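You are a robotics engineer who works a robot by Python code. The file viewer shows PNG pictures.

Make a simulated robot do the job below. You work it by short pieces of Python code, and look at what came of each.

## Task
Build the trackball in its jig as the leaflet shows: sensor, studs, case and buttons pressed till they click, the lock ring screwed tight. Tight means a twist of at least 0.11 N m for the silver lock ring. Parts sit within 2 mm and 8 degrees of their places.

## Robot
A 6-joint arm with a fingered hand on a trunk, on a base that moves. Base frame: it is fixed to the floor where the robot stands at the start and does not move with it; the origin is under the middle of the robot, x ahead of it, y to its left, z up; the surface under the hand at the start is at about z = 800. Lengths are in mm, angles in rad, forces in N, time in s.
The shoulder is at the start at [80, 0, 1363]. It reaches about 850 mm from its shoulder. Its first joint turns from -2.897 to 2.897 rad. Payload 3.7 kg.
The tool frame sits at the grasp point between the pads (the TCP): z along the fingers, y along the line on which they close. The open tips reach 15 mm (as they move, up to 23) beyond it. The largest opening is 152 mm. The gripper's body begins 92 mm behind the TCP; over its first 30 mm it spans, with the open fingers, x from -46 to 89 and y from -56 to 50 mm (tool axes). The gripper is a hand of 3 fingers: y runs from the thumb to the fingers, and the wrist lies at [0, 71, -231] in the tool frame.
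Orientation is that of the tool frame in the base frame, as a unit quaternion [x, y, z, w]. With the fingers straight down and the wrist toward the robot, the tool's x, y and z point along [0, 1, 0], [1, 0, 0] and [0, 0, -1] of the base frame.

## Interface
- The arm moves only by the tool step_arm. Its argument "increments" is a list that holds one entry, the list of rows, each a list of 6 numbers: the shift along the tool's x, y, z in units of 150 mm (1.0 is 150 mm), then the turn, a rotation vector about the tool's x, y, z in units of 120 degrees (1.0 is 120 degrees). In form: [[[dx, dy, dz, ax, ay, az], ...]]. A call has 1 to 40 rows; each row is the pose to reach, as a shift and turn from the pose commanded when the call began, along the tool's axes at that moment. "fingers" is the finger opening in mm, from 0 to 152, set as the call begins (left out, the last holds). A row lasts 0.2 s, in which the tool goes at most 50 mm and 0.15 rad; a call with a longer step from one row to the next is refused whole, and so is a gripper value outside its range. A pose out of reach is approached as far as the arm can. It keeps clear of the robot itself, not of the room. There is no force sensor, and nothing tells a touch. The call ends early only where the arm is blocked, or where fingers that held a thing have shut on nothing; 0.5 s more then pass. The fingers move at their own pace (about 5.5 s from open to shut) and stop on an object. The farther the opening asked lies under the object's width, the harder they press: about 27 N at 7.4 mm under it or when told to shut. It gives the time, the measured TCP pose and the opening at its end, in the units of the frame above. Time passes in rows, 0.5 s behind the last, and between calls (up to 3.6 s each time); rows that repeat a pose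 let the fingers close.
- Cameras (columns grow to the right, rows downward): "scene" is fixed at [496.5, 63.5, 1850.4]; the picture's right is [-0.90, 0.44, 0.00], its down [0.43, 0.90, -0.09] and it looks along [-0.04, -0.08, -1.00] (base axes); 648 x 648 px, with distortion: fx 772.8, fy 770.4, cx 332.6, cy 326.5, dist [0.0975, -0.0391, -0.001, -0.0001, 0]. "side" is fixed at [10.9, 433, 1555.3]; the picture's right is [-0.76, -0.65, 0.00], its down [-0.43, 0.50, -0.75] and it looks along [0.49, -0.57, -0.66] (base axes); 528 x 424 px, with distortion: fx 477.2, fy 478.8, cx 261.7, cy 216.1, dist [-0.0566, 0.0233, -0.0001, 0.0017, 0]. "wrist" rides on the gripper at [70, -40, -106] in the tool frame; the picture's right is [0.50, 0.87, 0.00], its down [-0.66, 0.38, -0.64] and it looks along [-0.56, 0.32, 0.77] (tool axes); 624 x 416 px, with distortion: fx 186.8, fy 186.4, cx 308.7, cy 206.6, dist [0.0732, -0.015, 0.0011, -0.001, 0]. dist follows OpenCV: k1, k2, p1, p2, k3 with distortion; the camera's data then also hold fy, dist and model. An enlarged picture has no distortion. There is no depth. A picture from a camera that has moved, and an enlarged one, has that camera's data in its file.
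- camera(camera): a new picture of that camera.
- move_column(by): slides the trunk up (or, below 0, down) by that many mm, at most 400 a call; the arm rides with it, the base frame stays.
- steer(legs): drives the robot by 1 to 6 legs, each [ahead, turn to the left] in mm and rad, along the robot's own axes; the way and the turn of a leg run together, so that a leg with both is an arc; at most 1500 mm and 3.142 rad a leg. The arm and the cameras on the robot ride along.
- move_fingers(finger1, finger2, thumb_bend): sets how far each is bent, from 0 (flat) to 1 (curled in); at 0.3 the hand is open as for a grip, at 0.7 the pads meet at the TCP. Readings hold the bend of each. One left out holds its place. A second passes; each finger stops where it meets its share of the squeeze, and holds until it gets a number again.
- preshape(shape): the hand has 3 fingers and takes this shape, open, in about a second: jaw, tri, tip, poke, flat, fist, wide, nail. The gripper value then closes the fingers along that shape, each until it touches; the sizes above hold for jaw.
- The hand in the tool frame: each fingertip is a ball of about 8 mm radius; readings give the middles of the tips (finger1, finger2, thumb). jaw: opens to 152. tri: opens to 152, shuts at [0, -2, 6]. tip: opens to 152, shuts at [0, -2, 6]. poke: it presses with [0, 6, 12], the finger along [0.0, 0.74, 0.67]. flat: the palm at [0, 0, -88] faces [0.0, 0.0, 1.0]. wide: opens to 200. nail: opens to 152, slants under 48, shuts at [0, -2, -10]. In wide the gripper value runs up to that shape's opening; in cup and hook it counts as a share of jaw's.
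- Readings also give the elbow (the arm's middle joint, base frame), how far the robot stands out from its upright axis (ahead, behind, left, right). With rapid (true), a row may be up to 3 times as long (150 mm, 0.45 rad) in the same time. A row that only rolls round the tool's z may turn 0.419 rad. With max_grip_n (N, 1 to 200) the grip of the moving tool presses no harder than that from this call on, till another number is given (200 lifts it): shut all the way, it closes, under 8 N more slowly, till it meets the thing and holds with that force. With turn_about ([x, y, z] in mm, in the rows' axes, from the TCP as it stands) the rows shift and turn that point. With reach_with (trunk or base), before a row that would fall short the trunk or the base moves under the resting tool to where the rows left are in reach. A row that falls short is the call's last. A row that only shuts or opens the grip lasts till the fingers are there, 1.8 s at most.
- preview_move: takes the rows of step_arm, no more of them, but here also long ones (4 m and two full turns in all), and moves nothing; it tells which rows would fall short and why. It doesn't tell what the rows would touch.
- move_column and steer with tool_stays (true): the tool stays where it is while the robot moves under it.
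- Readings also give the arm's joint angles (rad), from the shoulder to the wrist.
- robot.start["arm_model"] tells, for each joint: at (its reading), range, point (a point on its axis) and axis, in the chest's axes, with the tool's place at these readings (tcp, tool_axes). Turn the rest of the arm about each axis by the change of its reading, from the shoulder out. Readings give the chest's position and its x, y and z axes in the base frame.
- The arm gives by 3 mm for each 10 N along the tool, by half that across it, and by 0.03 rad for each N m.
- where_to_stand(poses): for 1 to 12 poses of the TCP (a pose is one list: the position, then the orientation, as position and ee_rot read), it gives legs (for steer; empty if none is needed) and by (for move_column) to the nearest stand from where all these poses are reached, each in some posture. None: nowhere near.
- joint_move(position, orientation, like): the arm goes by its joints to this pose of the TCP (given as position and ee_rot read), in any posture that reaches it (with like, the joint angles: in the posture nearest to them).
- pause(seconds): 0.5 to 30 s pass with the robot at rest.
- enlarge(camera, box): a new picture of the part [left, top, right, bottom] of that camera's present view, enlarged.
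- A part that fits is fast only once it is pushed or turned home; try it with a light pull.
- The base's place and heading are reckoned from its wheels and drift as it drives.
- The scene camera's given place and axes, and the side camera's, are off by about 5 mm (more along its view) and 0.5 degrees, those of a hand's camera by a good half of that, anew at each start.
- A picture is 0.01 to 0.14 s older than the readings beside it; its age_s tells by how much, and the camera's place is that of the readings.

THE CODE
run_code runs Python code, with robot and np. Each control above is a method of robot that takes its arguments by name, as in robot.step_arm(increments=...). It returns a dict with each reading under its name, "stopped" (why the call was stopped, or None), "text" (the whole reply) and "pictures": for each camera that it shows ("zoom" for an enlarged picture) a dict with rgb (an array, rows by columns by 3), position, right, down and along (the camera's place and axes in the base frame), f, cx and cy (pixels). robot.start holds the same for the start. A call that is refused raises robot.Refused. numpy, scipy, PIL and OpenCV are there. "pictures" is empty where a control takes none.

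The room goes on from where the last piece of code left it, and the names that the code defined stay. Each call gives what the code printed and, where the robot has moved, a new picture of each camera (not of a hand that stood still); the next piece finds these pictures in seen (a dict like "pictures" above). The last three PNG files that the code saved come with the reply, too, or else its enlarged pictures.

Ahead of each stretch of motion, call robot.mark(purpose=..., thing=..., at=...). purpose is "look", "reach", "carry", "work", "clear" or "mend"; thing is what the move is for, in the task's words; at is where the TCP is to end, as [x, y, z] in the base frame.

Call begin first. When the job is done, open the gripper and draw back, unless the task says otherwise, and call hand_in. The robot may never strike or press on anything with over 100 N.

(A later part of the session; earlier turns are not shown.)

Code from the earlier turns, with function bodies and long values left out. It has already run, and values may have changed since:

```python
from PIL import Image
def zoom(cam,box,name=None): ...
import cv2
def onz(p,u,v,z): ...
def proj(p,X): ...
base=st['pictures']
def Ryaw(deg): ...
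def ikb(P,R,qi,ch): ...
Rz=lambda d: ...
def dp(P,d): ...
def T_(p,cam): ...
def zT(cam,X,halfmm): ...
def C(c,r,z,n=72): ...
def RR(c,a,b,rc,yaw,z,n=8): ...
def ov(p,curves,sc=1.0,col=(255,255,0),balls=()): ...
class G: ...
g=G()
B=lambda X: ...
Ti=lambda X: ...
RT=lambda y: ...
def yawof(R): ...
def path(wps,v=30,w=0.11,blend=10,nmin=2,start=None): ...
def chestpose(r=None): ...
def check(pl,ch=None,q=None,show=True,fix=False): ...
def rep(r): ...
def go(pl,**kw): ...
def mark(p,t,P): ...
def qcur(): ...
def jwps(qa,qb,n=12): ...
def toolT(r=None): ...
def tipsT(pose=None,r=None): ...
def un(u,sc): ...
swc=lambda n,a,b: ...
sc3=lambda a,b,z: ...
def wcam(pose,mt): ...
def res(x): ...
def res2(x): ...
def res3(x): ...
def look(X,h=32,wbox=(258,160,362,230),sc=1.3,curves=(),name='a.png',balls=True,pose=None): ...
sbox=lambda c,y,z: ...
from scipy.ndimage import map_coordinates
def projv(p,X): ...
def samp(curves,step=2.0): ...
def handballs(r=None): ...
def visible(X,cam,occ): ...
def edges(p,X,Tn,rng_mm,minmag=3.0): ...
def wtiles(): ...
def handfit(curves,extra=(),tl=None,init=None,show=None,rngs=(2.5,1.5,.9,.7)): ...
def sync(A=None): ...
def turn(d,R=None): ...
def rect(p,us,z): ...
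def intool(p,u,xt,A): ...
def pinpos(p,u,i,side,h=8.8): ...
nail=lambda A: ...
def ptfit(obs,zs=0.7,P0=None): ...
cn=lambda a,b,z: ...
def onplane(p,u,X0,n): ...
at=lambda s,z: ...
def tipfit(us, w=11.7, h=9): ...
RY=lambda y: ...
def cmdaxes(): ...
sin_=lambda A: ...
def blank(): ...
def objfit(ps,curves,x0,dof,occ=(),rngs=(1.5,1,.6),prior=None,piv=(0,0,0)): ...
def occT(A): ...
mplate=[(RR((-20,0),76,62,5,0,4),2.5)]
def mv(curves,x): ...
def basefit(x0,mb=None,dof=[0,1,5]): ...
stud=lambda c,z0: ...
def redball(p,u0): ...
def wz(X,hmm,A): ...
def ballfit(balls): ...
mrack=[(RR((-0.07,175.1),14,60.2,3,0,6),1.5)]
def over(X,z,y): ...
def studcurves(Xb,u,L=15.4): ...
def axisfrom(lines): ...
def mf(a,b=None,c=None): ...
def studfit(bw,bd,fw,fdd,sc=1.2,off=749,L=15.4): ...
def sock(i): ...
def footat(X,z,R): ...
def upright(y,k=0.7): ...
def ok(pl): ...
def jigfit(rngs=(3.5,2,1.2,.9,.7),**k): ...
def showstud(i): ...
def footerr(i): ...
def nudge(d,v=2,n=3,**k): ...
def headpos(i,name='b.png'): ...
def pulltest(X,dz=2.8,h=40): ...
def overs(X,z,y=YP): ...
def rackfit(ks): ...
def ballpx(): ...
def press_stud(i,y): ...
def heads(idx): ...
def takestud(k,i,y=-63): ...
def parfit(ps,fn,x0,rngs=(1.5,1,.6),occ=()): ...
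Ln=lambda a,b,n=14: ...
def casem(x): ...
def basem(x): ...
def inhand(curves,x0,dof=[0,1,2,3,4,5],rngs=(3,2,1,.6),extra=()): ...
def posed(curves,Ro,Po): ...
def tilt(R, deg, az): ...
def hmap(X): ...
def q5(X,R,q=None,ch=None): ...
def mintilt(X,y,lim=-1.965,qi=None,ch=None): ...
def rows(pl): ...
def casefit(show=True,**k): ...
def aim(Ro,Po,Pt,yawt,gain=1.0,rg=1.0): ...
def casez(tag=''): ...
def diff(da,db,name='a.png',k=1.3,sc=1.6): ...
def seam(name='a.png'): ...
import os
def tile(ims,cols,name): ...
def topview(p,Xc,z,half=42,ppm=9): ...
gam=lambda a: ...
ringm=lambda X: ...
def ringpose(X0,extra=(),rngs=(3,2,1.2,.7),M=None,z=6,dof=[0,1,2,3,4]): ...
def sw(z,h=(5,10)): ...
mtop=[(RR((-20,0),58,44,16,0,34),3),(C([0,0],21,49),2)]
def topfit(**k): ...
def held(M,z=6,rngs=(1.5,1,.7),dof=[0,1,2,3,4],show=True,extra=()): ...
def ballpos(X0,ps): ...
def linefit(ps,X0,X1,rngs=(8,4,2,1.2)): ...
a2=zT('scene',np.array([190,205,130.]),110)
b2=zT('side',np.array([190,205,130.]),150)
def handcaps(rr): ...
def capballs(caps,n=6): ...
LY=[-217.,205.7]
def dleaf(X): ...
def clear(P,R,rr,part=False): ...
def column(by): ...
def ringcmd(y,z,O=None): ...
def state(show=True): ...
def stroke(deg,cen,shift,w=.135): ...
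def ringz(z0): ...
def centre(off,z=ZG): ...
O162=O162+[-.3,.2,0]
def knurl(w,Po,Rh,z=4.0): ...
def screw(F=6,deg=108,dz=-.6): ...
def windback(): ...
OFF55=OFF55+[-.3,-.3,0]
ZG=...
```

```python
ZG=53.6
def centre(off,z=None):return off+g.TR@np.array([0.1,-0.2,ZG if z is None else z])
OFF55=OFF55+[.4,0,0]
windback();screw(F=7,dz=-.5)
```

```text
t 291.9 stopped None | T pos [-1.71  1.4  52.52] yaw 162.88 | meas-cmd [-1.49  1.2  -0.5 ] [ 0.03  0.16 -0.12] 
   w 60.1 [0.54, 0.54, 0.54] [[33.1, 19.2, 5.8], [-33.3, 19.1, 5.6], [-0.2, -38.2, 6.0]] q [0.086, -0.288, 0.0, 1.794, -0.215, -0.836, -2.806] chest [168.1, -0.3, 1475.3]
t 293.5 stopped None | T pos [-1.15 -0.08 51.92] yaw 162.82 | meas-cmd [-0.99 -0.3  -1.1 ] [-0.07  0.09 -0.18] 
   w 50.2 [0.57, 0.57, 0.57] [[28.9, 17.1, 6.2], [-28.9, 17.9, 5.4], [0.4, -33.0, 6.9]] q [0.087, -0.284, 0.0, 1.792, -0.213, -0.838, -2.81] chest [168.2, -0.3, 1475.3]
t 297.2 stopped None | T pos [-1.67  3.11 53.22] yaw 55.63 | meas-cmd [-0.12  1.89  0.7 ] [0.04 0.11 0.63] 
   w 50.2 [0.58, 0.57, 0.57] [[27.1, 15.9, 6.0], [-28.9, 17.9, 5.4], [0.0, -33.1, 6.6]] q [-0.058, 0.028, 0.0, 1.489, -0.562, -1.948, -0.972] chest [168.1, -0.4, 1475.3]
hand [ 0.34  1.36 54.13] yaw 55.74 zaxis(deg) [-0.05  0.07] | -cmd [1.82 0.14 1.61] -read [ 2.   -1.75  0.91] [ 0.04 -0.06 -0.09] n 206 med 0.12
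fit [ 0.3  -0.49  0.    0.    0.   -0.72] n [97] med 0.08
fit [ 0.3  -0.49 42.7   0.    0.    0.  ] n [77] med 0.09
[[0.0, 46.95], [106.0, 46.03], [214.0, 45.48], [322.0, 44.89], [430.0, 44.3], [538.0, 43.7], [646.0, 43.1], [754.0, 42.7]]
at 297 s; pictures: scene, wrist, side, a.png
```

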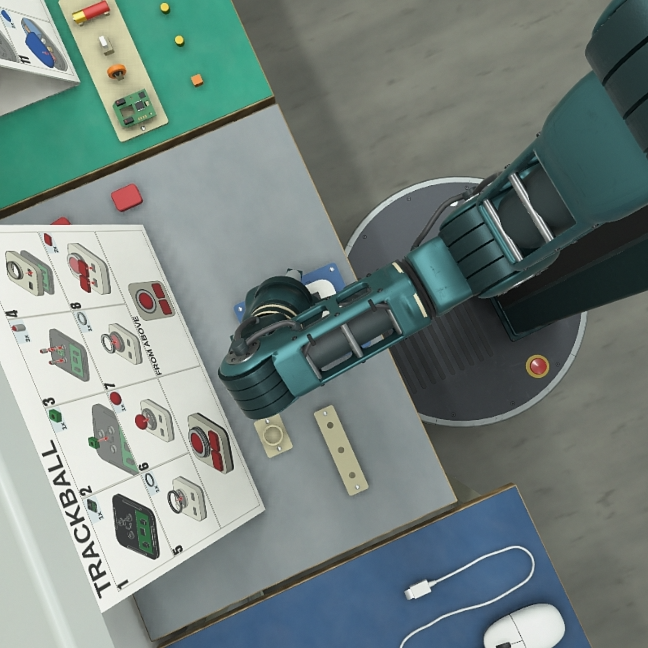

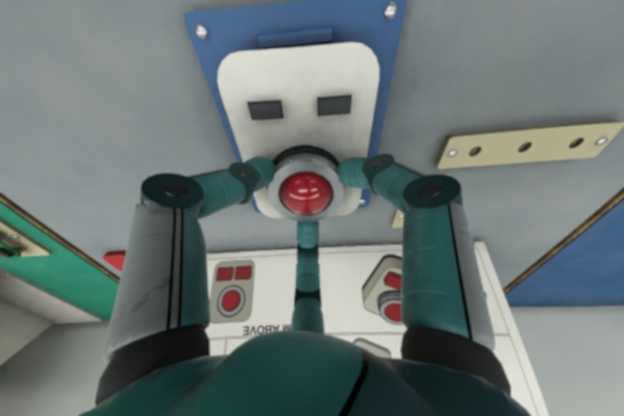

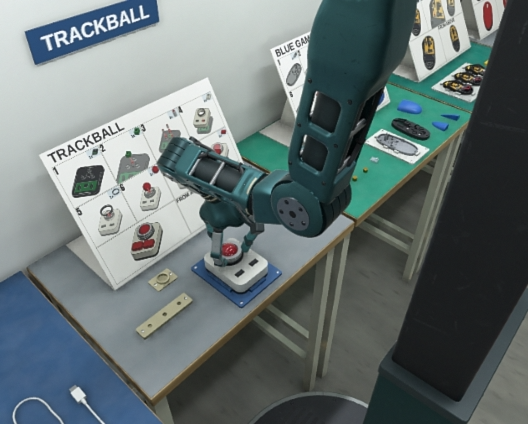

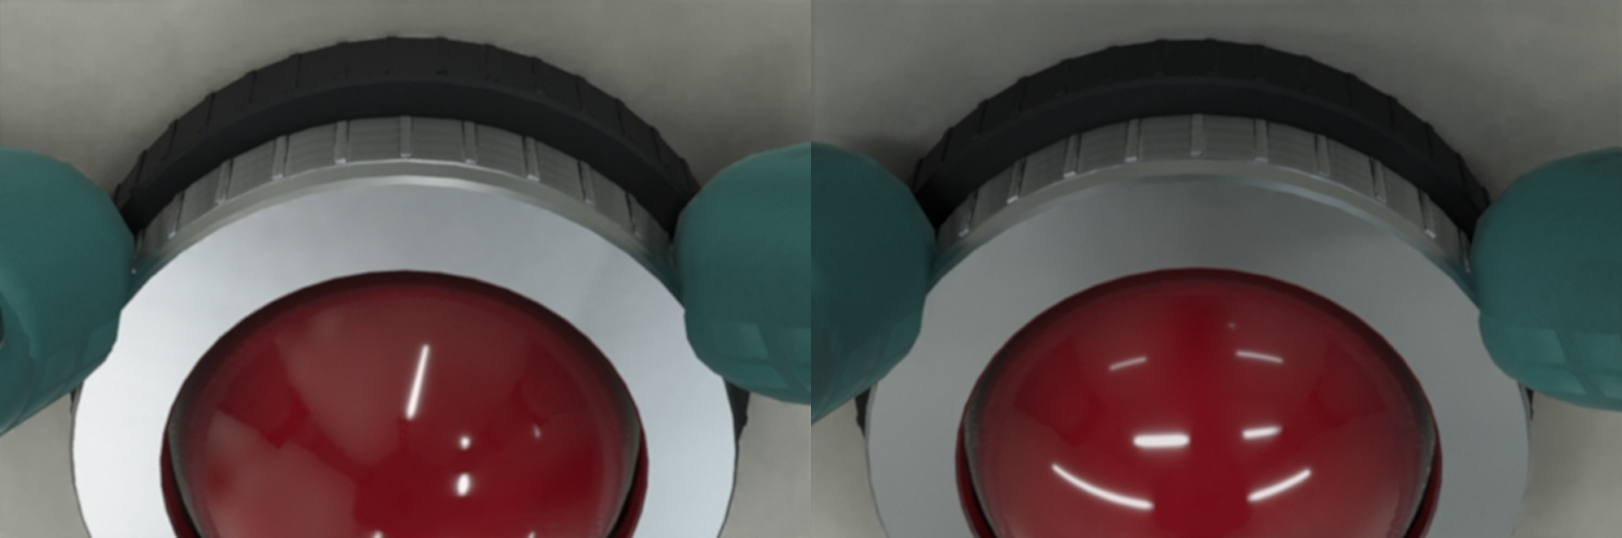

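```python
g.cx=g.cs.copy()
ya=[np.degrees(np.arctan2(*handfit(mplate+mrack,init=g.A[1],rngs=(2,1.2,.9,.7))[0][[1,0],1])) for _ in range(2)];w0=zoom('wrist',[420,100,624,236])
mark('clear','silver lock ring',g.P)
r=go([(g.P,g.R)],fingers=60)
yb=[np.degrees(np.arctan2(*handfit(mplate+mrack,init=g.A[1],rngs=(2,1.2,.9,.7))[0][[1,0],1])) for _ in range(2)];w1=zoom('wrist',[420,100,624,236])
print('spring-back deg',np.mean(ya)-np.mean(yb),'twist Nm',np.radians(np.mean(ya)-np.mean(yb))/.03);print('z',ringz(42.7));g.cx=g.cs.copy()
a2=zT('scene',np.array([190,-235,60.]),125);b2=zT('side',np.array([190,-216,130.]),160)
EN=linefit([a2,b2],np.array([127,-215,10]),np.array([269,-215,250]),rngs=(5,3,1.5))
tile([ov(a2,[EN],1.1),ov(b2,[EN],1.7)],2,'a.png')
ov(g.dz,[],2).save('b.png')
```

```text
hand [ 0.28  1.75 54.15] yaw 55.81 zaxis(deg) [-0.04 -0.15] | -cmd [1.76 0.53 1.63] -read [ 1.94 -1.36  0.93] [-0.19 -0.07 -0.02] n 314 med 0.12
hand [ 0.28  1.74 54.15] yaw 55.81 zaxis(deg) [-0.04 -0.15] | -cmd [1.76 0.52 1.63] -read [ 1.95 -1.37  0.93] [-0.18 -0.07 -0.02] n 315 med 0.12
t 298.3 stopped None | T pos [-1.68  3.41 53.12] yaw 55.12 | meas-cmd [-0.12  2.19  0.6 ] [0.   0.   0.12] 
   w 58.7 [0.55, 0.55, 0.55] [[31.4, 18.7, 6.4], [-32.7, 19.0, 6.1], [0.4, -38.7, 7.3]] q [-0.056, 0.03, 0.0, 1.487, -0.559, -1.951, -0.967] chest [168.1, -0.2, 1475.3]
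hand [ 0.14  2.01 54.07] yaw 55.37 zaxis(deg) [-0.02 -0.09] | -cmd [1.62 0.79 1.55] -read [ 1.82 -1.4   0.95] [-0.09  0.02  0.05] n 310 med 0.12
hand [ 0.12  2.01 54.08] yaw 55.37 zaxis(deg) [-0.02 -0.09] | -cmd [1.61 0.79 1.56] -read [ 1.8  -1.4   0.96] [-0.09  0.02  0.04] n 310 med 0.12
spring-back deg 0.440671597543556 twist Nm 0.25637234323861363
fit [ 0.3  -0.49  0.    0.    0.   -0.66] n [101] med 0.09
fit [ 0.3  -0.49 42.68  0.    0.    0.  ] n [80] med 0.07
z 42.68444554337505
Traceback (most recent call last):
  File "code162", line 7, in <module>
    a2=zT('scene',np.array([190,-235,60.]),125);b2=zT('side',np.array([190,-216,130.]),160)
  File "code11", line 34, in zT
    return T_(zoom(cam,[int(round(u[0]-h)),int(round(u[1]-h)),int(round(u[0]+h)),int(round(u[1]+h))]),cam)
              ~~~~^^^^^^^^^^^^^^^^^^^^^^^^^^^^^^^^^^^^^^^^^^^^^^^^^^^^^^^^^^^^^^^^^^^^^^^^^^^^^^^^^^^
  File "code1", line 8, in zoom
    r=robot.enlarge(camera=cam,box=box)
Refused: -19 is not a number from 0 to 648
at 298 s; pictures: scene, wrist, side, 1197_zoom.png, 1198_zoom.png, 1199_zoom.png
```

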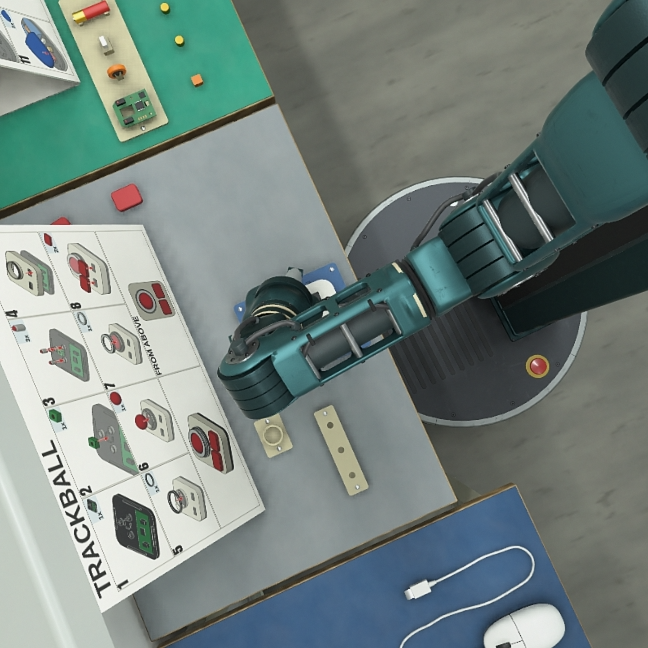

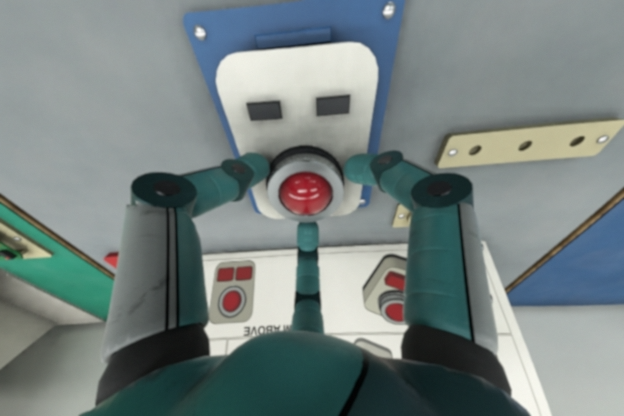

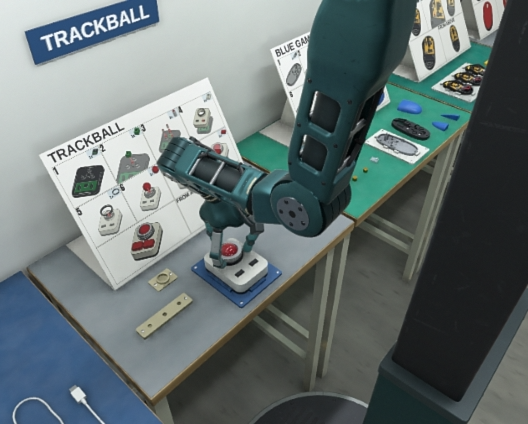

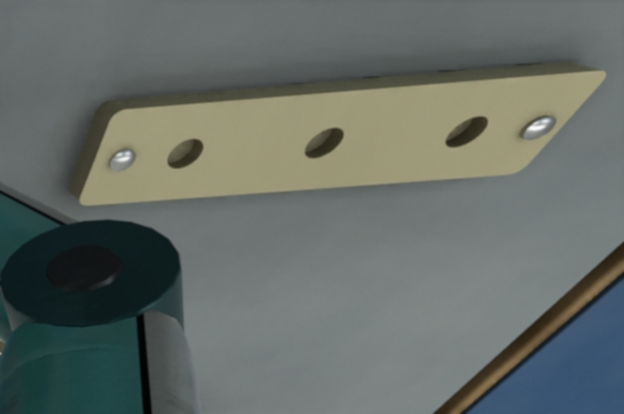

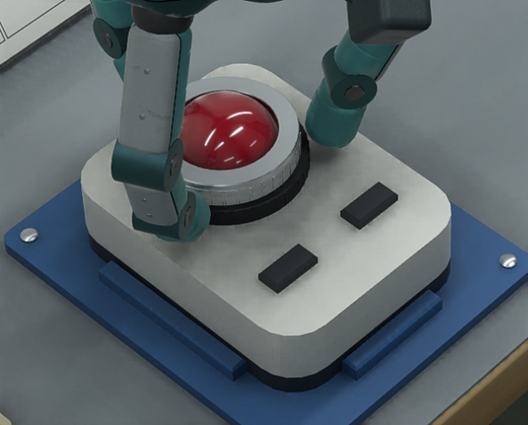

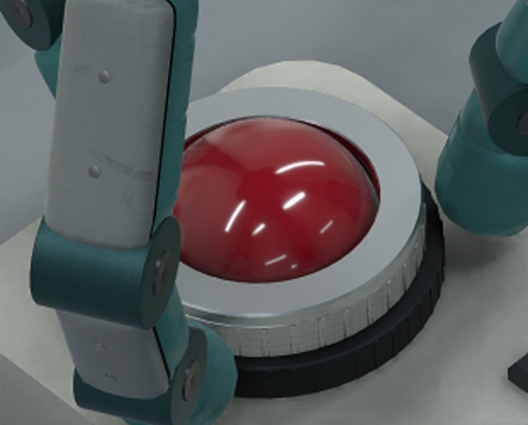

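```python
def zT(cam,X,halfmm):
    p=T_(base[cam],cam);u,d=proj(p,X);h=max(halfmm*p['f']/d,4);H,W=p['rgb'].shape[:2]
    return T_(zoom(cam,[max(0,int(round(u[0]-h))),max(0,int(round(u[1]-h))),min(W,int(round(u[0]+h))),min(H,int(round(u[1]+h)))]),cam)
a2=zT('scene',np.array([190,-235,60.]),115);b2=zT('side',np.array([190,-216,130.]),160)
EN=linefit([a2,b2],np.array([127,-215,10]),np.array([269,-215,250]),rngs=(5,3,1.5))
BM=[(RR((0,0),18,14,5,0,8.3),1.5)]
xb1=np.array([127.7,-257,0,0,0,0.]);xb2=np.array([228,-250,0,0,0,9.5])
cu=[EN]+[c for c,_ in mv(BM,xb1)+mv(BM,xb2)]
tile([ov(a2,cu,1.1),ov(b2,cu,1.7)],2,'a.png')
ps=[zT('scene',xb1[:3],30),zT('side',xb1[:3],30),zT('scene',xb2[:3],30)]
cu=cu[1:]+[c for c,_ in mv([(RR((0,0),18,14,5,0,0),1.5)],xb1)]
tile([ov(p,cu,560/p['rgb'].shape[0]) for p in ps],3,'b.png')
tile([ov(zoom('side',[192,136,238,176]),[],1.4),ov(zoom('side',[122,214,176,266]),[],1.4)],2,'c.png')
```

```text
[[ 124.25 -213.63   10.  ]
 [ 268.42 -216.33  250.  ]] [np.int64(63), np.int64(66)] 0.0478127360362197
at 298 s; pictures: a.png, b.png, c.png
```

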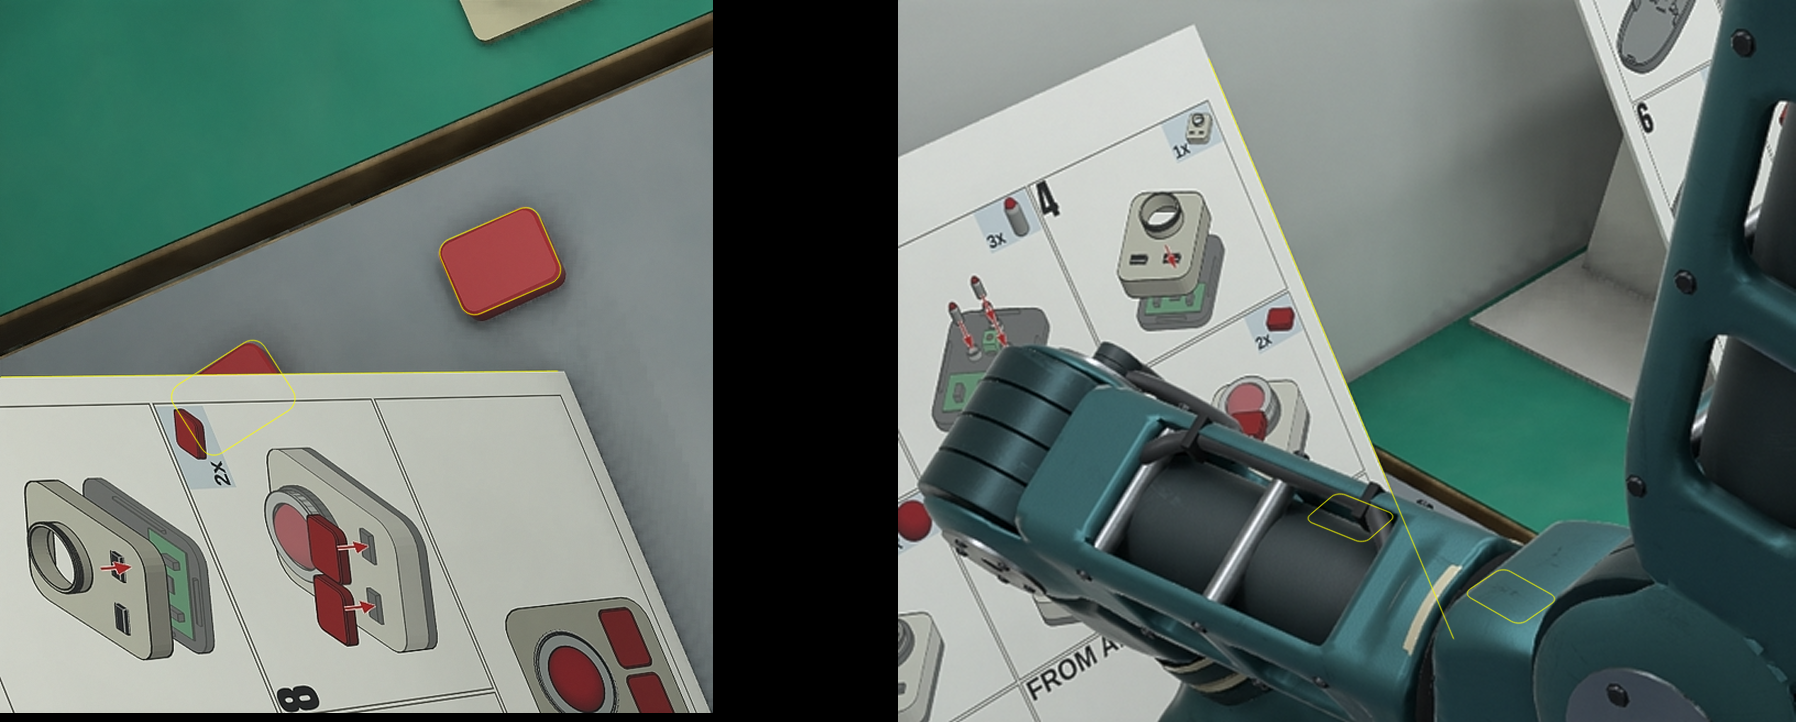

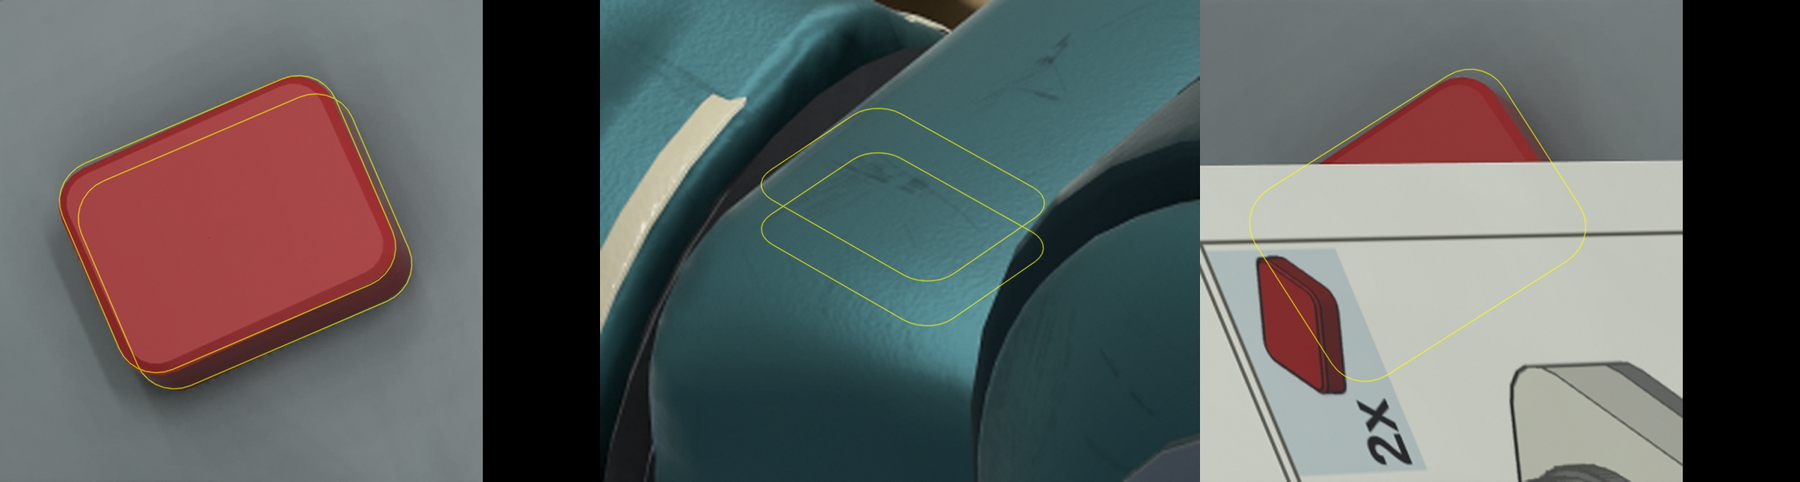

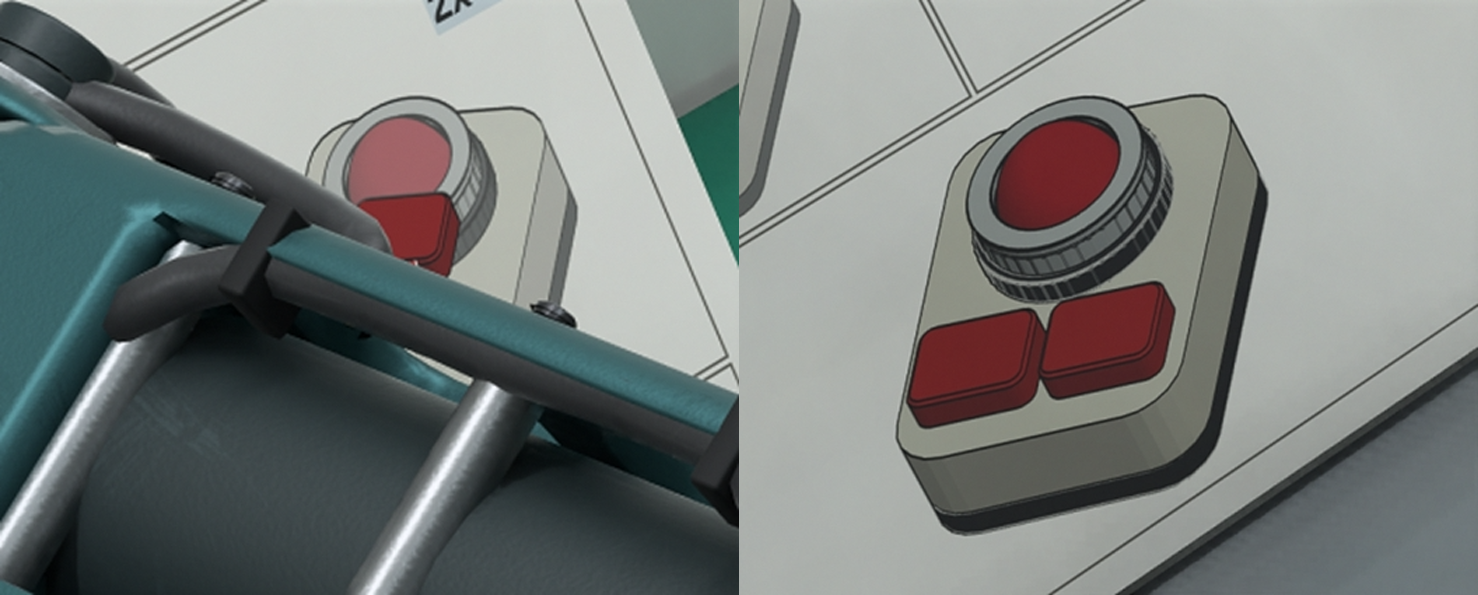

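```python
LY[0]=-216.3
def sdb(p,h=(14,18),rc=4.):
    q=np.abs(p)-(np.array(h)-rc);m=np.maximum(q,0);d=np.linalg.norm(m,axis=-1)+np.minimum(q.max(-1),0)-rc
    return d,np.sign(p)*m/(np.linalg.norm(m,axis=-1,keepdims=True)+1e-9)
def dcyl(X,r,z0,z1):return np.hypot(np.maximum(0,np.hypot(X[...,0],X[...,1])-r),np.maximum(0,np.maximum(z0-X[...,2],X[...,2]-z1)))
def dbox(X,c,h,z1,rc):return np.hypot(np.maximum(0,sdb(X[...,:2]-c,h,rc)[0]),np.maximum(0,X[...,2]-z1))
def gripeval(al,O,second,zb=36.0,RC=6.5):
    O=np.atleast_2d(O);rs=[];an=[];cl=[];ts=[]
    for k in range(3):
        a=np.radians(al+120*k);e=np.array([np.cos(a),np.sin(a)]);lo=np.zeros(len(O));hi=lo+60
        for _ in range(14):
            m=(lo+hi)/2;i=sdb(O+m[:,None]*e)[0]<RC;lo=np.where(i,m,lo);hi=np.where(i,hi,m)
        t=O+m[:,None]*e;n=sdb(t)[1];rs.append(m);an.append(np.degrees(np.arctan2(n[:,0]*e[1]-n[:,1]*e[0],n@e)));ts.append(t)
        T=np.c_[t+[-52,20],np.full(len(O),zb+8)];Jn=T+np.c_[(15-.25*(m-24))[:,None]*e,np.full(len(O),19)];c=[]
        for s in np.linspace(0,1,7):
            X=T+(Jn-T)*s;d=np.minimum(dcyl(X,29.3,34,40),dcyl(X,27.5,42.7,51.7))
            d=np.minimum(d,dbox(X,[-52,-20],(14,18),43,2) if second else dbox(X,[-52,-20],(4.7,9.7),38,.5));c.append(d-8-s)
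        cl.append(np.min(c,0))
    return np.array(rs).T,np.array(an).T,np.array(cl).T,np.array(ts).transpose(1,0,2)
OO=np.array([[x,y] for x in np.arange(-10,10.1,.5) for y in np.arange(-6,17,.5)])
for second in(0,1):
    print('second' if second else 'first')
    for al in range(-40,45,5):
        rs,an,cl,ts=gripeval(al,OO,second);sc=np.minimum(cl.min(1),2.5)*4-abs(an).max(1)*.8-(0 if second else .5)*np.ptp(rs,axis=1)-100*(rs.min(1)<10);i=np.argmax(sc)
        print(al,OO[i],'r',rs[i].round(1),'ang',an[i].round(),'clear',cl[i].round(1),'tips',ts[i].round().tolist())
```

```text
first
-40 [-7.  -4.5] r [29.  29.4 14.4] ang [ 20. -10.  20.] clear [-3.3 32.8 19.1] tips [[15.0, -23.0], [-2.0, 24.0], [-21.0, -9.0]]
-35 [-10.   -5.5] r [30.7 30.1 11.6] ang [25. -5. 25.] clear [-3.5 37.1 18.3] tips [[15.0, -23.0], [-7.0, 24.0], [-20.0, -10.0]]
-30 [ 0. -6.] r [23.  30.5 23. ] ang [-11.  -0.  11.] clear [-8.1 31.3 13. ] tips [[20.0, -17.0], [0.0, 25.0], [-20.0, -17.0]]
-25 [-0.5 14.5] r [23.2 10.  24.4] ang [-25.   5.  35.] clear [-3.  32.4 27.3] tips [[20.0, 5.0], [-1.0, 24.0], [-20.0, 0.0]]
-20 [-2.  14.5] r [23.9 10.2 24.2] ang [-20.  10.  40.] clear [-2.1 34.2 26. ] tips [[21.0, 6.0], [-4.0, 25.0], [-21.0, -1.0]]
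-15 [10. 10.] r [10.9 15.  41.2] ang [-15.  15.  16.] clear [-2.5 26.8 11.4] tips [[21.0, 7.0], [6.0, 24.0], [-19.0, -19.0]]
-10 [10. 15.] r [10.7 10.1 45. ] ang [-10.  20.  18.] clear [ 1.7 26.5 11. ] tips [[20.0, 13.0], [7.0, 25.0], [-19.0, -19.0]]
-5 [ 4.5 14. ] r [16.1 11.6 40.9] ang [-5. 25. 23.] clear [ 2.5 31.6 11.1] tips [[20.0, 13.0], [-0.0, 24.0], [-19.0, -19.0]]
0 [-2.  0.] r [22.5 26.6 26.6] ang [ 0. -0.  0.] clear [-4.5 42.8  6.4] tips [[20.0, 0.0], [-15.0, 23.0], [-15.0, -23.0]]
5 [-2.5  4.5] r [23.1 22.6 30.4] ang [5. 4. 6.] clear [ 0.1 42.8  6.4] tips [[21.0, 7.0], [-15.0, 23.0], [-15.0, -23.0]]
10 [-4.   4.5] r [24.9 21.5 29.9] ang [10. -8.  4.] clear [ 2.5 43.8  5.3] tips [[20.0, 9.0], [-18.0, 21.0], [-14.0, -24.0]]
15 [-4.5  9.5] r [25.7 17.5 34.6] ang [3. 4. 4.] clear [ 9.2 43.5  4.6] tips [[20.0, 16.0], [-17.0, 22.0], [-13.0, -24.0]]
20 [-5.   8.5] r [26.5 17.8 33.5] ang [ 0. -5. -6.] clear [11.4 44.   2.5] tips [[20.0, 18.0], [-19.0, 20.0], [-11.0, -24.0]]
25 [-2.   7.5] r [24.1 20.8 32.1] ang [ 4. -4. -5.] clear [12.2 44.1  0.4] tips [[20.0, 18.0], [-19.0, 19.0], [-5.0, -24.0]]
30 [0. 8.] r [22.2 22.2 32.5] ang [ 1. -1. -0.] clear [14.1 43.9  0.3] tips [[19.0, 19.0], [-19.0, 19.0], [-0.0, -25.0]]
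35 [2.  7.5] r [20.8 24.1 32.1] ang [ 4. -4.  5.] clear [14.5 42.8  0.4] tips [[19.0, 19.0], [-20.0, 18.0], [5.0, -24.0]]
40 [5.  8.5] r [17.8 26.5 33.5] ang [ 5. -0.  6.] clear [15.1 42.7  2.5] tips [[19.0, 20.0], [-20.0, 18.0], [11.0, -24.0]]
second
-40 [-10.    0.5] r [35.  24.4 11.2] ang [ 10. -10.  20.] clear [-4.6 35.8 12.4] tips [[17.0, -22.0], [-6.0, 25.0], [-20.0, -3.0]]
-35 [-10.   -3.5] r [32.5 28.1 11.6] ang [16. -5. 25.] clear [-4.9 37.2  7.8] tips [[17.0, -22.0], [-8.0, 24.0], [-20.0, -8.0]]
-30 [10.  14.5] r [12.1 10.  35.2] ang [-30.  -0.  30.] clear [-2.7 24.1 12.6] tips [[21.0, 8.0], [10.0, 25.0], [-21.0, -3.0]]
-25 [10.  14.5] r [11.6 10.  37.2] ang [-25.   5.  35.] clear [-2.  24.7  9.2] tips [[20.0, 10.0], [9.0, 24.0], [-20.0, -7.0]]
-20 [10.   7.5] r [11.2 17.3 39. ] ang [-20.  10.  20.] clear [-4.7 26.2  0.2] tips [[20.0, 4.0], [7.0, 24.0], [-20.0, -18.0]]
-15 [10. 10.] r [10.9 15.  41.2] ang [-15.  15.  16.] clear [-2.5 26.8 -1.3] tips [[21.0, 7.0], [6.0, 24.0], [-19.0, -19.0]]
-10 [ 7.5 12.5] r [13.2 12.8 41.4] ang [-10.  20.  20.] clear [-0.1 29.  -1.4] tips [[21.0, 10.0], [3.0, 24.0], [-19.0, -19.0]]
-5 [1.  9.5] r [19.6 16.5 35.1] ang [-5. 25. 25.] clear [-0.5 36.  -1.4] tips [[20.0, 8.0], [-6.0, 24.0], [-19.0, -19.0]]
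0 [-2.  0.] r [22.5 26.6 26.6] ang [ 0. -0.  0.] clear [-4.5 37.2 -6.2] tips [[20.0, 0.0], [-15.0, 23.0], [-15.0, -23.0]]
5 [-2.5  4.5] r [23.1 22.6 30.4] ang [5. 4. 6.] clear [ 0.1 37.1 -6.2] tips [[21.0, 7.0], [-15.0, 23.0], [-15.0, -23.0]]
10 [-4.5  6.5] r [25.4 19.8 31.5] ang [10. -3. 10.] clear [ 4.1 35.9 -6.3] tips [[20.0, 11.0], [-17.0, 22.0], [-15.0, -23.0]]
15 [-4.5  9.5] r [25.7 17.5 34.6] ang [3. 4. 4.] clear [ 9.2 36.2 -7. ] tips [[20.0, 16.0], [-17.0, 22.0], [-13.0, -24.0]]
20 [-5.   9.5] r [26.1 17.2 34.5] ang [-5. -1. -5.] clear [12.3 35.  -7. ] tips [[20.0, 18.0], [-18.0, 21.0], [-11.0, -24.0]]
25 [-3.5  8.5] r [25.  19.  33.1] ang [-4. -4. -5.] clear [13.7 33.9 -7. ] tips [[19.0, 19.0], [-19.0, 19.0], [-6.0, -24.0]]
30 [0. 8.] r [22.2 22.2 32.5] ang [ 1. -1. -0.] clear [14.1 33.7 -7. ] tips [[19.0, 19.0], [-19.0, 19.0], [-0.0, -25.0]]
35 [1. 8.] r [21.3 23.  32.6] ang [-1. -4.  5.] clear [15.4 32.4 -7. ] tips [[18.0, 20.0], [-20.0, 18.0], [4.0, -25.0]]
40 [5.  9.5] r [17.2 26.1 34.5] ang [1. 5. 5.] clear [15.8 33.1 -7. ] tips [[18.0, 21.0], [-20.0, 18.0], [11.0, -24.0]]
at 298 s; pictures: none, as the robot has not moved
```

```python
_hc=handcaps
def handcaps(rr):
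    o=_hc(rr);o[-1]=(np.array([0,3,-150.]),np.array([0,71,-231.]),35);return o
def clear(P,R,rr,part=False):
    bl=capballs(handcaps(rr),8);X=np.array([b[0] for b in bl])@R.T+P;rad=np.array([b[1] for b in bl]);d=dleaf(X)-rad
    t=np.linspace(0,2*np.pi,48);pal=np.array([[49*np.cos(a),49*np.sin(a),z] for a in t for z in np.linspace(-88,-141,10)])
    dp_=dleaf(pal@R.T+P).min();d=d.reshape(-1,8).min(1)
    o=[d[0:3].min(),d[3:6].min(),d[6:9].min(),d[9:12].min(),d[12],dp_,325-(X[:,0]+rad).max()]
    return [int(round(v)) for v in o] if part else int(round(min(o)))
e2=lambda a:np.array([np.cos(np.radians(a)),np.sin(np.radians(a))])
xb2=objfit([ps[2]],BM,xb2,[0,1,5],rngs=(1.5,1,.6)) if False else np.array([228.6,-249.3,0,0,0,9.5])
def pinch2(de,slide,off):
    y=xb2[5];ps_=y-180+de;near=xb2[:2]-off*e2(y)+20.5*e2(y+90);rn=47.3*np.sin(np.radians(30+de));rf=47.3*np.sin(np.radians(30-de))
    return near-(rn+slide)*e2(ps_-60),ps_,rf,rn
c_,A_=chestpose()
def reach(X,y,chs,qi):
    o=[]
    for ch in chs:
        q,e,m=ikb(A_.T@(B(X)-[c_[0],c_[1],ch]),A_.T@RT(y),np.array(qi,float),np.zeros(3))
        if e<1e-3 and m>.02 and q[3]>.45:o.append(ch)
    return (o[0],o[-1]) if o else None
chs=range(1200,1480,10)
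for de,sl in((16,0),(16,5),(12,6),(8,10),(0,20),(0,25),(-5,25)):
    O,y,rf,rn=pinch2(de,sl,8)
    print(de,sl,O.round(1),y,round(rf,1),round(rn,1),[clear(np.r_[O,z],Ryaw(y),[rf+3,rn+sl+4,40],True) for z in(14,26)],reach(np.r_[O,12],y,chs,[.7,.7,0,.8,.6,-1.4,1.6]),'place',reach([-50,-24,58],y+80.5,chs,[.3,-.1,0,1.7,.6,-1.8,1.3]))
for y in(-180,-70,-60,-50,0,10,60,120):print('btn1',y,reach([128,-257,13],y,chs,[.6,.6,0,.9,-.5*np.sin(np.radians(y+36)),-1.7,-np.radians(y+36)*.85]),reach([128,-257,27],y,chs,[.6,.6,0,.9,-.5*np.sin(np.radians(y+36)),-1.7,-np.radians(y+36)*.85]))
for y in(-150,90):print('place +20',y,reach([-52,12,60],y,chs,[0,-.2,0,1.9,-.5*np.sign(y),-1.4,-np.radians(y)*.9]))
```

```text
16 0 [ 245.4 -249.7] -154.5 11.4 34.0 [[64, 8, 58, 63, 4, 0, -12], [61, 3, 52, 60, 1, 0, -12]] (1200, 1300) place None
16 5 [ 249.5 -252.5] -154.5 11.4 34.0 [[69, 13, 62, 67, 7, 1, -16], [65, 8, 56, 64, 5, 0, -16]] (1200, 1290) place None
12 6 [ 246.8 -253.8] -158.5 14.6 31.6 [[67, 11, 62, 68, 7, 0, -10], [64, 7, 56, 66, 5, 0, -10]] (1200, 1300) place None
8 10 [ 246.2 -256.8] -162.5 17.7 29.1 [[68, 13, 64, 72, 9, 1, -5], [66, 8, 58, 70, 8, 0, -5]] (1200, 1310) place (1470, 1470)
0 20 [ 245.1 -264.1] -170.5 23.6 23.6 [[71, 17, 69, 80, 15, 6, 5], [69, 12, 64, 79, 14, 3, 5]] (1200, 1320) place (1450, 1470)
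0 25 [ 248.3 -267.9] -170.5 23.6 23.6 [[76, 21, 73, 85, 19, 11, 2], [74, 16, 68, 83, 19, 8, 2]] (1200, 1310) place (1450, 1470)
-5 25 [ 242.8 -267.5] -175.5 27.1 20.0 [[72, 18, 71, 84, 17, 8, 7], [70, 13, 66, 83, 17, 6, 7]] (1200, 1320) place (1430, 1470)
btn1 -180 (1200, 1460) (1200, 1470)
btn1 -70 None None
btn1 -60 None None
btn1 -50 None None
btn1 0 None None
btn1 10 (1310, 1310) (1320, 1330)
btn1 60 (1200, 1400) (1210, 1420)
btn1 120 (1200, 1470) (1200, 1470)
place +20 -150 (1300, 1470)
place +20 90 (1380, 1470)
at 298 s; pictures: none, as the robot has not moved
```

```python
def pinch2(de,slide,off):
    y=xb2[5];ps_=y-180-de;near=xb2[:2]-off*e2(y)+20.5*e2(y+90);rn=47.3*np.sin(np.radians(30+de));rf=47.3*np.sin(np.radians(30-de))
    return near-(rn+slide)*e2(ps_-60),ps_,rf,rn
for de,sl in((16,0),(16,5),(16,10),(12,8),(12,12),(8,12),(8,16),(0,22)):
    O,y,rf,rn=pinch2(de,sl,4)
    print(de,sl,O.round(1),y,round(rf,1),round(rn,1),[clear(np.r_[O,z],Ryaw(y),[rf+3,rn+sl+4,40],True) for z in(14,26)],reach(np.r_[O,12],y,chs,[.7,.7,0,.8,.6,-1.4,1.6]),'place',reach([-52+23.7*np.sin(np.radians(2*de)),-14,56],y+80.5,chs,[.3,-.1,0,1.7,.6,-1.8,1.3]))
for y in(-90,-84,-78,-74,14,18,24,30):print('btn1',y,reach([128,-257,13],y,chs,[.6,.6,0,.9,-.5*np.sin(np.radians(y+36)),-1.7,-np.radians(y+36)*.85]),reach([128,-257,27],y,chs,[.6,.6,0,.9,-.5*np.sin(np.radians(y+36)),-1.7,-np.radians(y+36)*.85]))
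for y in(-168,-164,104,108):print('place +20',y,reach([-52,12,58],y,chs,[0,-.2,0,1.9,-.5*np.sign(y),-1.4,-np.radians(y)*.9]))
```

```text
16 0 [ 234.8 -260.9] -186.5 11.4 34.0 [[59, 11, 66, 78, 8, 0, 15], [58, 6, 61, 77, 9, 0, 15]] (1200, 1350) place (1380, 1470)
16 5 [ 236.8 -265.5] -186.5 11.4 34.0 [[64, 15, 70, 83, 13, 4, 13], [62, 10, 65, 81, 13, 2, 13]] (1200, 1350) place (1380, 1470)
16 10 [ 238.8 -270.1] -186.5 11.4 34.0 [[69, 19, 74, 88, 17, 9, 11], [67, 14, 69, 86, 18, 7, 11]] (1200, 1340) place (1380, 1470)
12 8 [ 239.6 -264.9] -182.5 14.6 31.6 [[66, 15, 70, 82, 13, 4, 10], [64, 10, 65, 81, 13, 2, 10]] (1200, 1340) place (1400, 1470)
12 12 [ 241.4 -268.5] -182.5 14.6 31.6 [[69, 19, 73, 86, 17, 8, 8], [68, 14, 68, 85, 17, 6, 8]] (1200, 1330) place (1400, 1470)
8 12 [ 242.8 -264.8] -178.5 17.7 29.1 [[68, 17, 71, 82, 14, 6, 7], [66, 12, 66, 81, 14, 3, 7]] (1200, 1330) place (1410, 1470)
8 16 [ 244.8 -268.2] -178.5 17.7 29.1 [[72, 20, 74, 86, 17, 9, 5], [70, 15, 69, 85, 17, 6, 5]] (1200, 1320) place (1410, 1470)
0 22 [ 250.3 -265. ] -170.5 23.6 23.6 [[74, 21, 74, 82, 16, 10, 0], [72, 16, 68, 81, 16, 6, 0]] (1200, 1310) place (1440, 1470)
btn1 -90 (1300, 1320) (1320, 1340)
btn1 -84 (1310, 1310) (1320, 1330)
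btn1 -78 (1310, 1310) (1320, 1320)
btn1 -74 None None
btn1 14 (1310, 1320) (1320, 1330)
btn1 18 (1300, 1330) (1320, 1340)
btn1 24 (1300, 1340) (1310, 1350)
btn1 30 (1290, 1350) (1300, 1360)
place +20 -168 (1310, 1470)
place +20 -164 (1300, 1470)
place +20 104 (1330, 1470)
place +20 108 (1310, 1470)
at 298 s; pictures: none, as the robot has not moved
```

```python
sc_=T_(zoom('scene',[0,0,200,160]),'scene');k_=sc_['rgb'].shape[1]/200
print('green leaflet corner',onz(sc_,80*k_,84*k_,0),'rack',onz(sc_,120*k_,140*k_,4),'table edge',onz(a2,713/1.1,55/1.1,0),onz(a2,0,357/1.1,0))
for de,sl,off in((10,14,9),(10,16,9),(12,14,9),(12,16,10),(14,13,10)):
    O,y,rf,rn=pinch2(de,sl,off)
    print(de,sl,O.round(1),y,round(rf,1),round(rn,1),[clear(np.r_[O,z],Ryaw(y),[rf+3,rn+sl+4,22],True) for z in(14,26)],reach(np.r_[O,12],y,chs,[.7,.7,0,.8,.6,-1.4,1.6]),'place',reach([-52+23.7*np.sin(np.radians(2*de)),-8,56],y+80.5,chs,[.3,-.1,0,1.7,.6,-1.8,1.3]))
g.To=OFF55.copy()
W=[([0,0,68],55),([2,-8,86],48),([12,-55,84],25),([22,-105,70],0),([32,-150,58],-25),([42,-190,54],-55),([52,-222,52],-85),([62,-248,52],-115),([72,-268,52],-150)]
wp=[(B(X),mintilt(X,y,-1.955)) for X,y in W]
pl=path(wp,v=30,w=0.135,blend=10);print(len(pl))
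check(pl[::2]);print(robot.preview_move(increments=rows(pl))['text'])
def low(P,R,rr):
    bl=capballs(handcaps(rr),5);X=np.array([b[0] for b in bl])@R.T+P;rad=np.array([b[1] for b in bl])
    d=np.min([X[:,2],np.linalg.norm(X-[0,0,43.3],axis=1)-20,dcyl(X,29,0,52),dbox(X,[-20,0],(58,44),34,16),dbox(X,[-52,0],(14,38),44,3)],0)-rad;return int(round(d.min()))
print([low(Ti(P),g.TR.T@R,[38]*3) for P,R in pl]);print([clear(Ti(P),g.TR.T@R,[38]*3) for P,R in pl]);blank()
```

```text
green leaflet corner [ 120.03 -438.64    0.  ] rack [  99.69 -341.76    4.  ] table edge [  34.18 -296.76    0.  ] [ 297.03 -297.65    0.  ]
10 14 [ 238.2 -269.2] -180.5 16.2 30.4 [[70, 16, 71, 86, 18, 8, 17], [69, 12, 66, 85, 18, 6, 17]] (1200, 1340) place (1400, 1470)
10 16 [ 239.2 -271. ] -180.5 16.2 30.4 [[72, 18, 73, 88, 20, 10, 17], [71, 13, 68, 86, 20, 8, 17]] (1200, 1330) place (1400, 1470)
12 14 [ 237.4 -271.1] -182.5 14.6 31.6 [[71, 17, 72, 88, 19, 9, 18], [70, 12, 68, 86, 20, 8, 18]] (1200, 1340) place (1390, 1470)
12 16 [ 237.4 -273. ] -182.5 14.6 31.6 [[73, 18, 73, 90, 21, 11, 18], [72, 13, 69, 88, 22, 9, 18]] (1200, 1340) place (1390, 1470)
14 13 [ 235.1 -272.1] -184.5 13.0 32.9 [[71, 17, 72, 89, 20, 9, 21], [70, 12, 68, 87, 20, 8, 21]] (1200, 1340) place (1380, 1470)
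30
[ 0.16 -0.54 62.62] 55 tilt 2.6 [-0.04 -0.01  1.58 -0.55 -1.95 -0.98] 0.0 0.05
[  3.45 -14.82  85.49] 45 tilt 11.7 [ 0.06 -0.09  1.77 -0.48 -1.96 -0.88] 0.0 0.05
[  9.88 -45.02  84.41] 31 tilt 15.3 [ 0.21 -0.07  1.75 -0.39 -1.95 -0.75] 0.0 0.05
[ 16.1  -75.51  78.26] 15 tilt 17.2 [ 0.34 -0.03  1.69 -0.3  -1.96 -0.61] 0.0 0.05
[  22.21 -105.77   69.82] 0 tilt 18.0 [ 0.47  0.03  1.59 -0.2  -1.96 -0.45] 0.0 0.05
[  28.25 -133.11   62.5 ] -15 tilt 16.9 [ 0.53  0.11  1.47 -0.12 -1.96 -0.24] 0.0 0.04
[  33.68 -156.74   57.33] -30 tilt 13.6 [ 0.59  0.21  1.31 -0.03 -1.98 -0.03] 0.0 0.03
[  38.14 -174.57   55.54] -44 tilt 6.3 [ 0.66  0.37  1.05  0.09 -2.    0.15] 0.0 0.01
[  42.69 -192.13   53.88] -57 tilt 0.2 [ 0.72  0.55  0.71  0.21 -1.92  0.31] 0.0 0.09
[  47.73 -208.34   52.85] -72 tilt 0.0 [ 0.78  0.6   0.6   0.33 -1.82  0.49] 0.0 0.19
[  52.79 -223.99   52.02] -87 tilt 0.0 [ 0.83  0.63  0.53  0.45 -1.71  0.66] 0.0 0.3
[  57.84 -237.18   52.  ] -103 tilt 0.0 [ 0.87  0.62  0.55  0.55 -1.62  0.85] 0.0 0.39
[  62.76 -249.47   52.  ] -118 tilt 0.0 [ 0.9   0.6   0.6   0.64 -1.52  1.05] 0.0 0.49
[  67.1 -258.2   52. ] -133 tilt 0.0 [ 0.92  0.54  0.71  0.7  -1.41  1.26] 0.0 0.6
[  71.2 -266.4   52. ] -147 tilt 0.0 [ 0.92  0.49  0.79  0.73 -1.29  1.47] 0.0 0.72
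every row is in reach
fingertips at the last pose, as now bent (base frame): [[569.0, -349.0, 849.0], [539.0, -291.0, 849.0], [605.0, -294.0, 848.0]]
[-1, 10, 12, 7, 8, 16, 20, 31, 38, 39, 36, 33, 33, 34, 35, 37, 38, 37, 37, 36, 36, 36, 36, 36, 36, 36, 36, 36, 36, 36]
[89, 100, 103, 102, 101, 100, 98, 96, 93, 85, 77, 70, 65, 60, 55, 50, 46, 44, 42, 44, 49, 54, 50, 47, 49, 43, 38, 34, 34, 34]
at 298 s; pictures: scene, wrist, side, a.png
```

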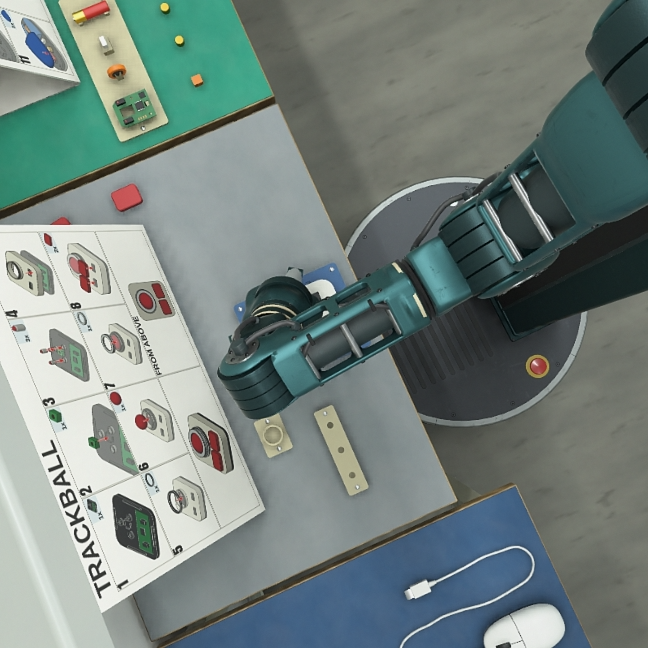

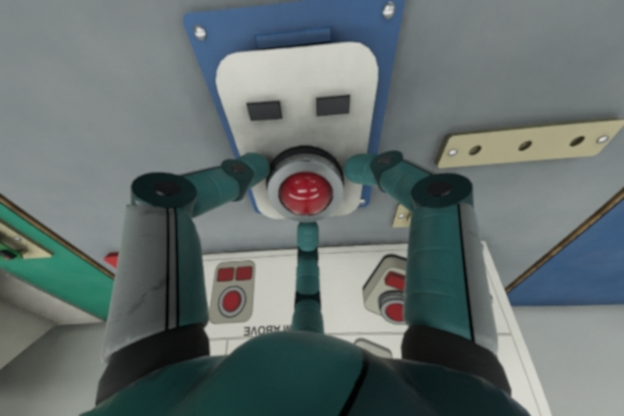

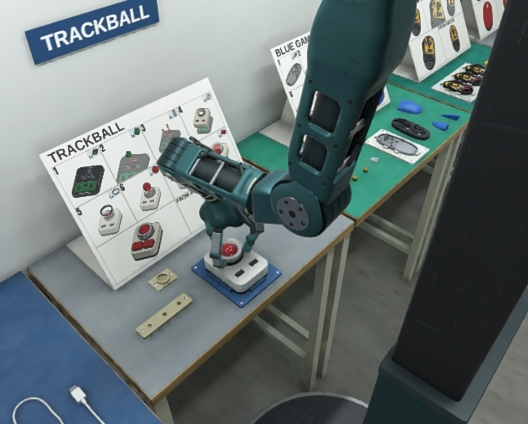

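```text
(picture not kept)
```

```python
W[2]=([12,-55,87],25)
wp=[(B(X),mintilt(X,y,-1.95)) for X,y in W]
pl=path(wp,v=30,w=0.135,blend=10)
O2,Y2,rf2,rn2=pinch2(11,15,9)
mark('reach','button',B(np.r_[O2,14]))
r=go(ok(pl),fingers=70)
g.sdone=zT('scene',np.array([-20,0,34.]),70);g.cx=objfit([g.sdone],mtop[:1],g.cx,[0,1,5])
r=column(-152)
mb1=mv([(RR((0,0),18,14,4.5,0,7.8),1.5)],xb1)
Ll=np.array([[121.2+.593*0,y,0] for y in np.linspace(-212,-60,30)])
handfit(mb1+[(EN,3)]+mplate,init=Ti(g.P),rngs=(5,4,3,2,1.2,.9,.7),show='a.png')
ov(g.sdone,[],1.4).save('b.png')
```

```text
t 304.7 stopped None | T pos [  72.07 -265.85   51.6 ] yaw -150.0 | meas-cmd [ 0.15  2.15 -0.4 ] [ 0.31  0.08 -0.  ] 
   w 68.9 [0.52, 0.52, 0.52] [[36.6, 21.7, 6.6], [-37.6, 22.5, 6.0], [0.6, -42.9, 6.7]] q [0.92, 0.487, 0.0, 0.805, 0.733, -1.26, 1.51] chest [168.2, -0.5, 1475.3]
fit [-0.04 -0.41  0.    0.    0.   -0.72] n [127] med 0.1
t 307.4 stopped None | T pos [  71.77 -266.06   52.2 ] yaw -150.16 | meas-cmd [-0.15  1.95  0.2 ] [ 0.2  -0.12 -0.16] 
   w 68.9 [0.52, 0.52, 0.52] [[36.6, 21.7, 6.6], [-37.6, 22.5, 6.0], [0.6, -42.9, 6.7]] q [0.92, 0.426, 0.0, 1.496, 0.702, -1.735, 1.922] chest [167.9, -0.5, 1323.7]
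axes change [0. 0. 0.]
hand [  70.8  -266.52   54.44] yaw -150.06 zaxis(deg) [0.02 0.23] | -cmd [-1.2   1.48  2.44] -read [-0.98 -0.46  2.24] [ 0.03  0.09 -0.1 ] n 108 med 0.16
at 307 s; pictures: scene, wrist, side, a.png, b.png
```

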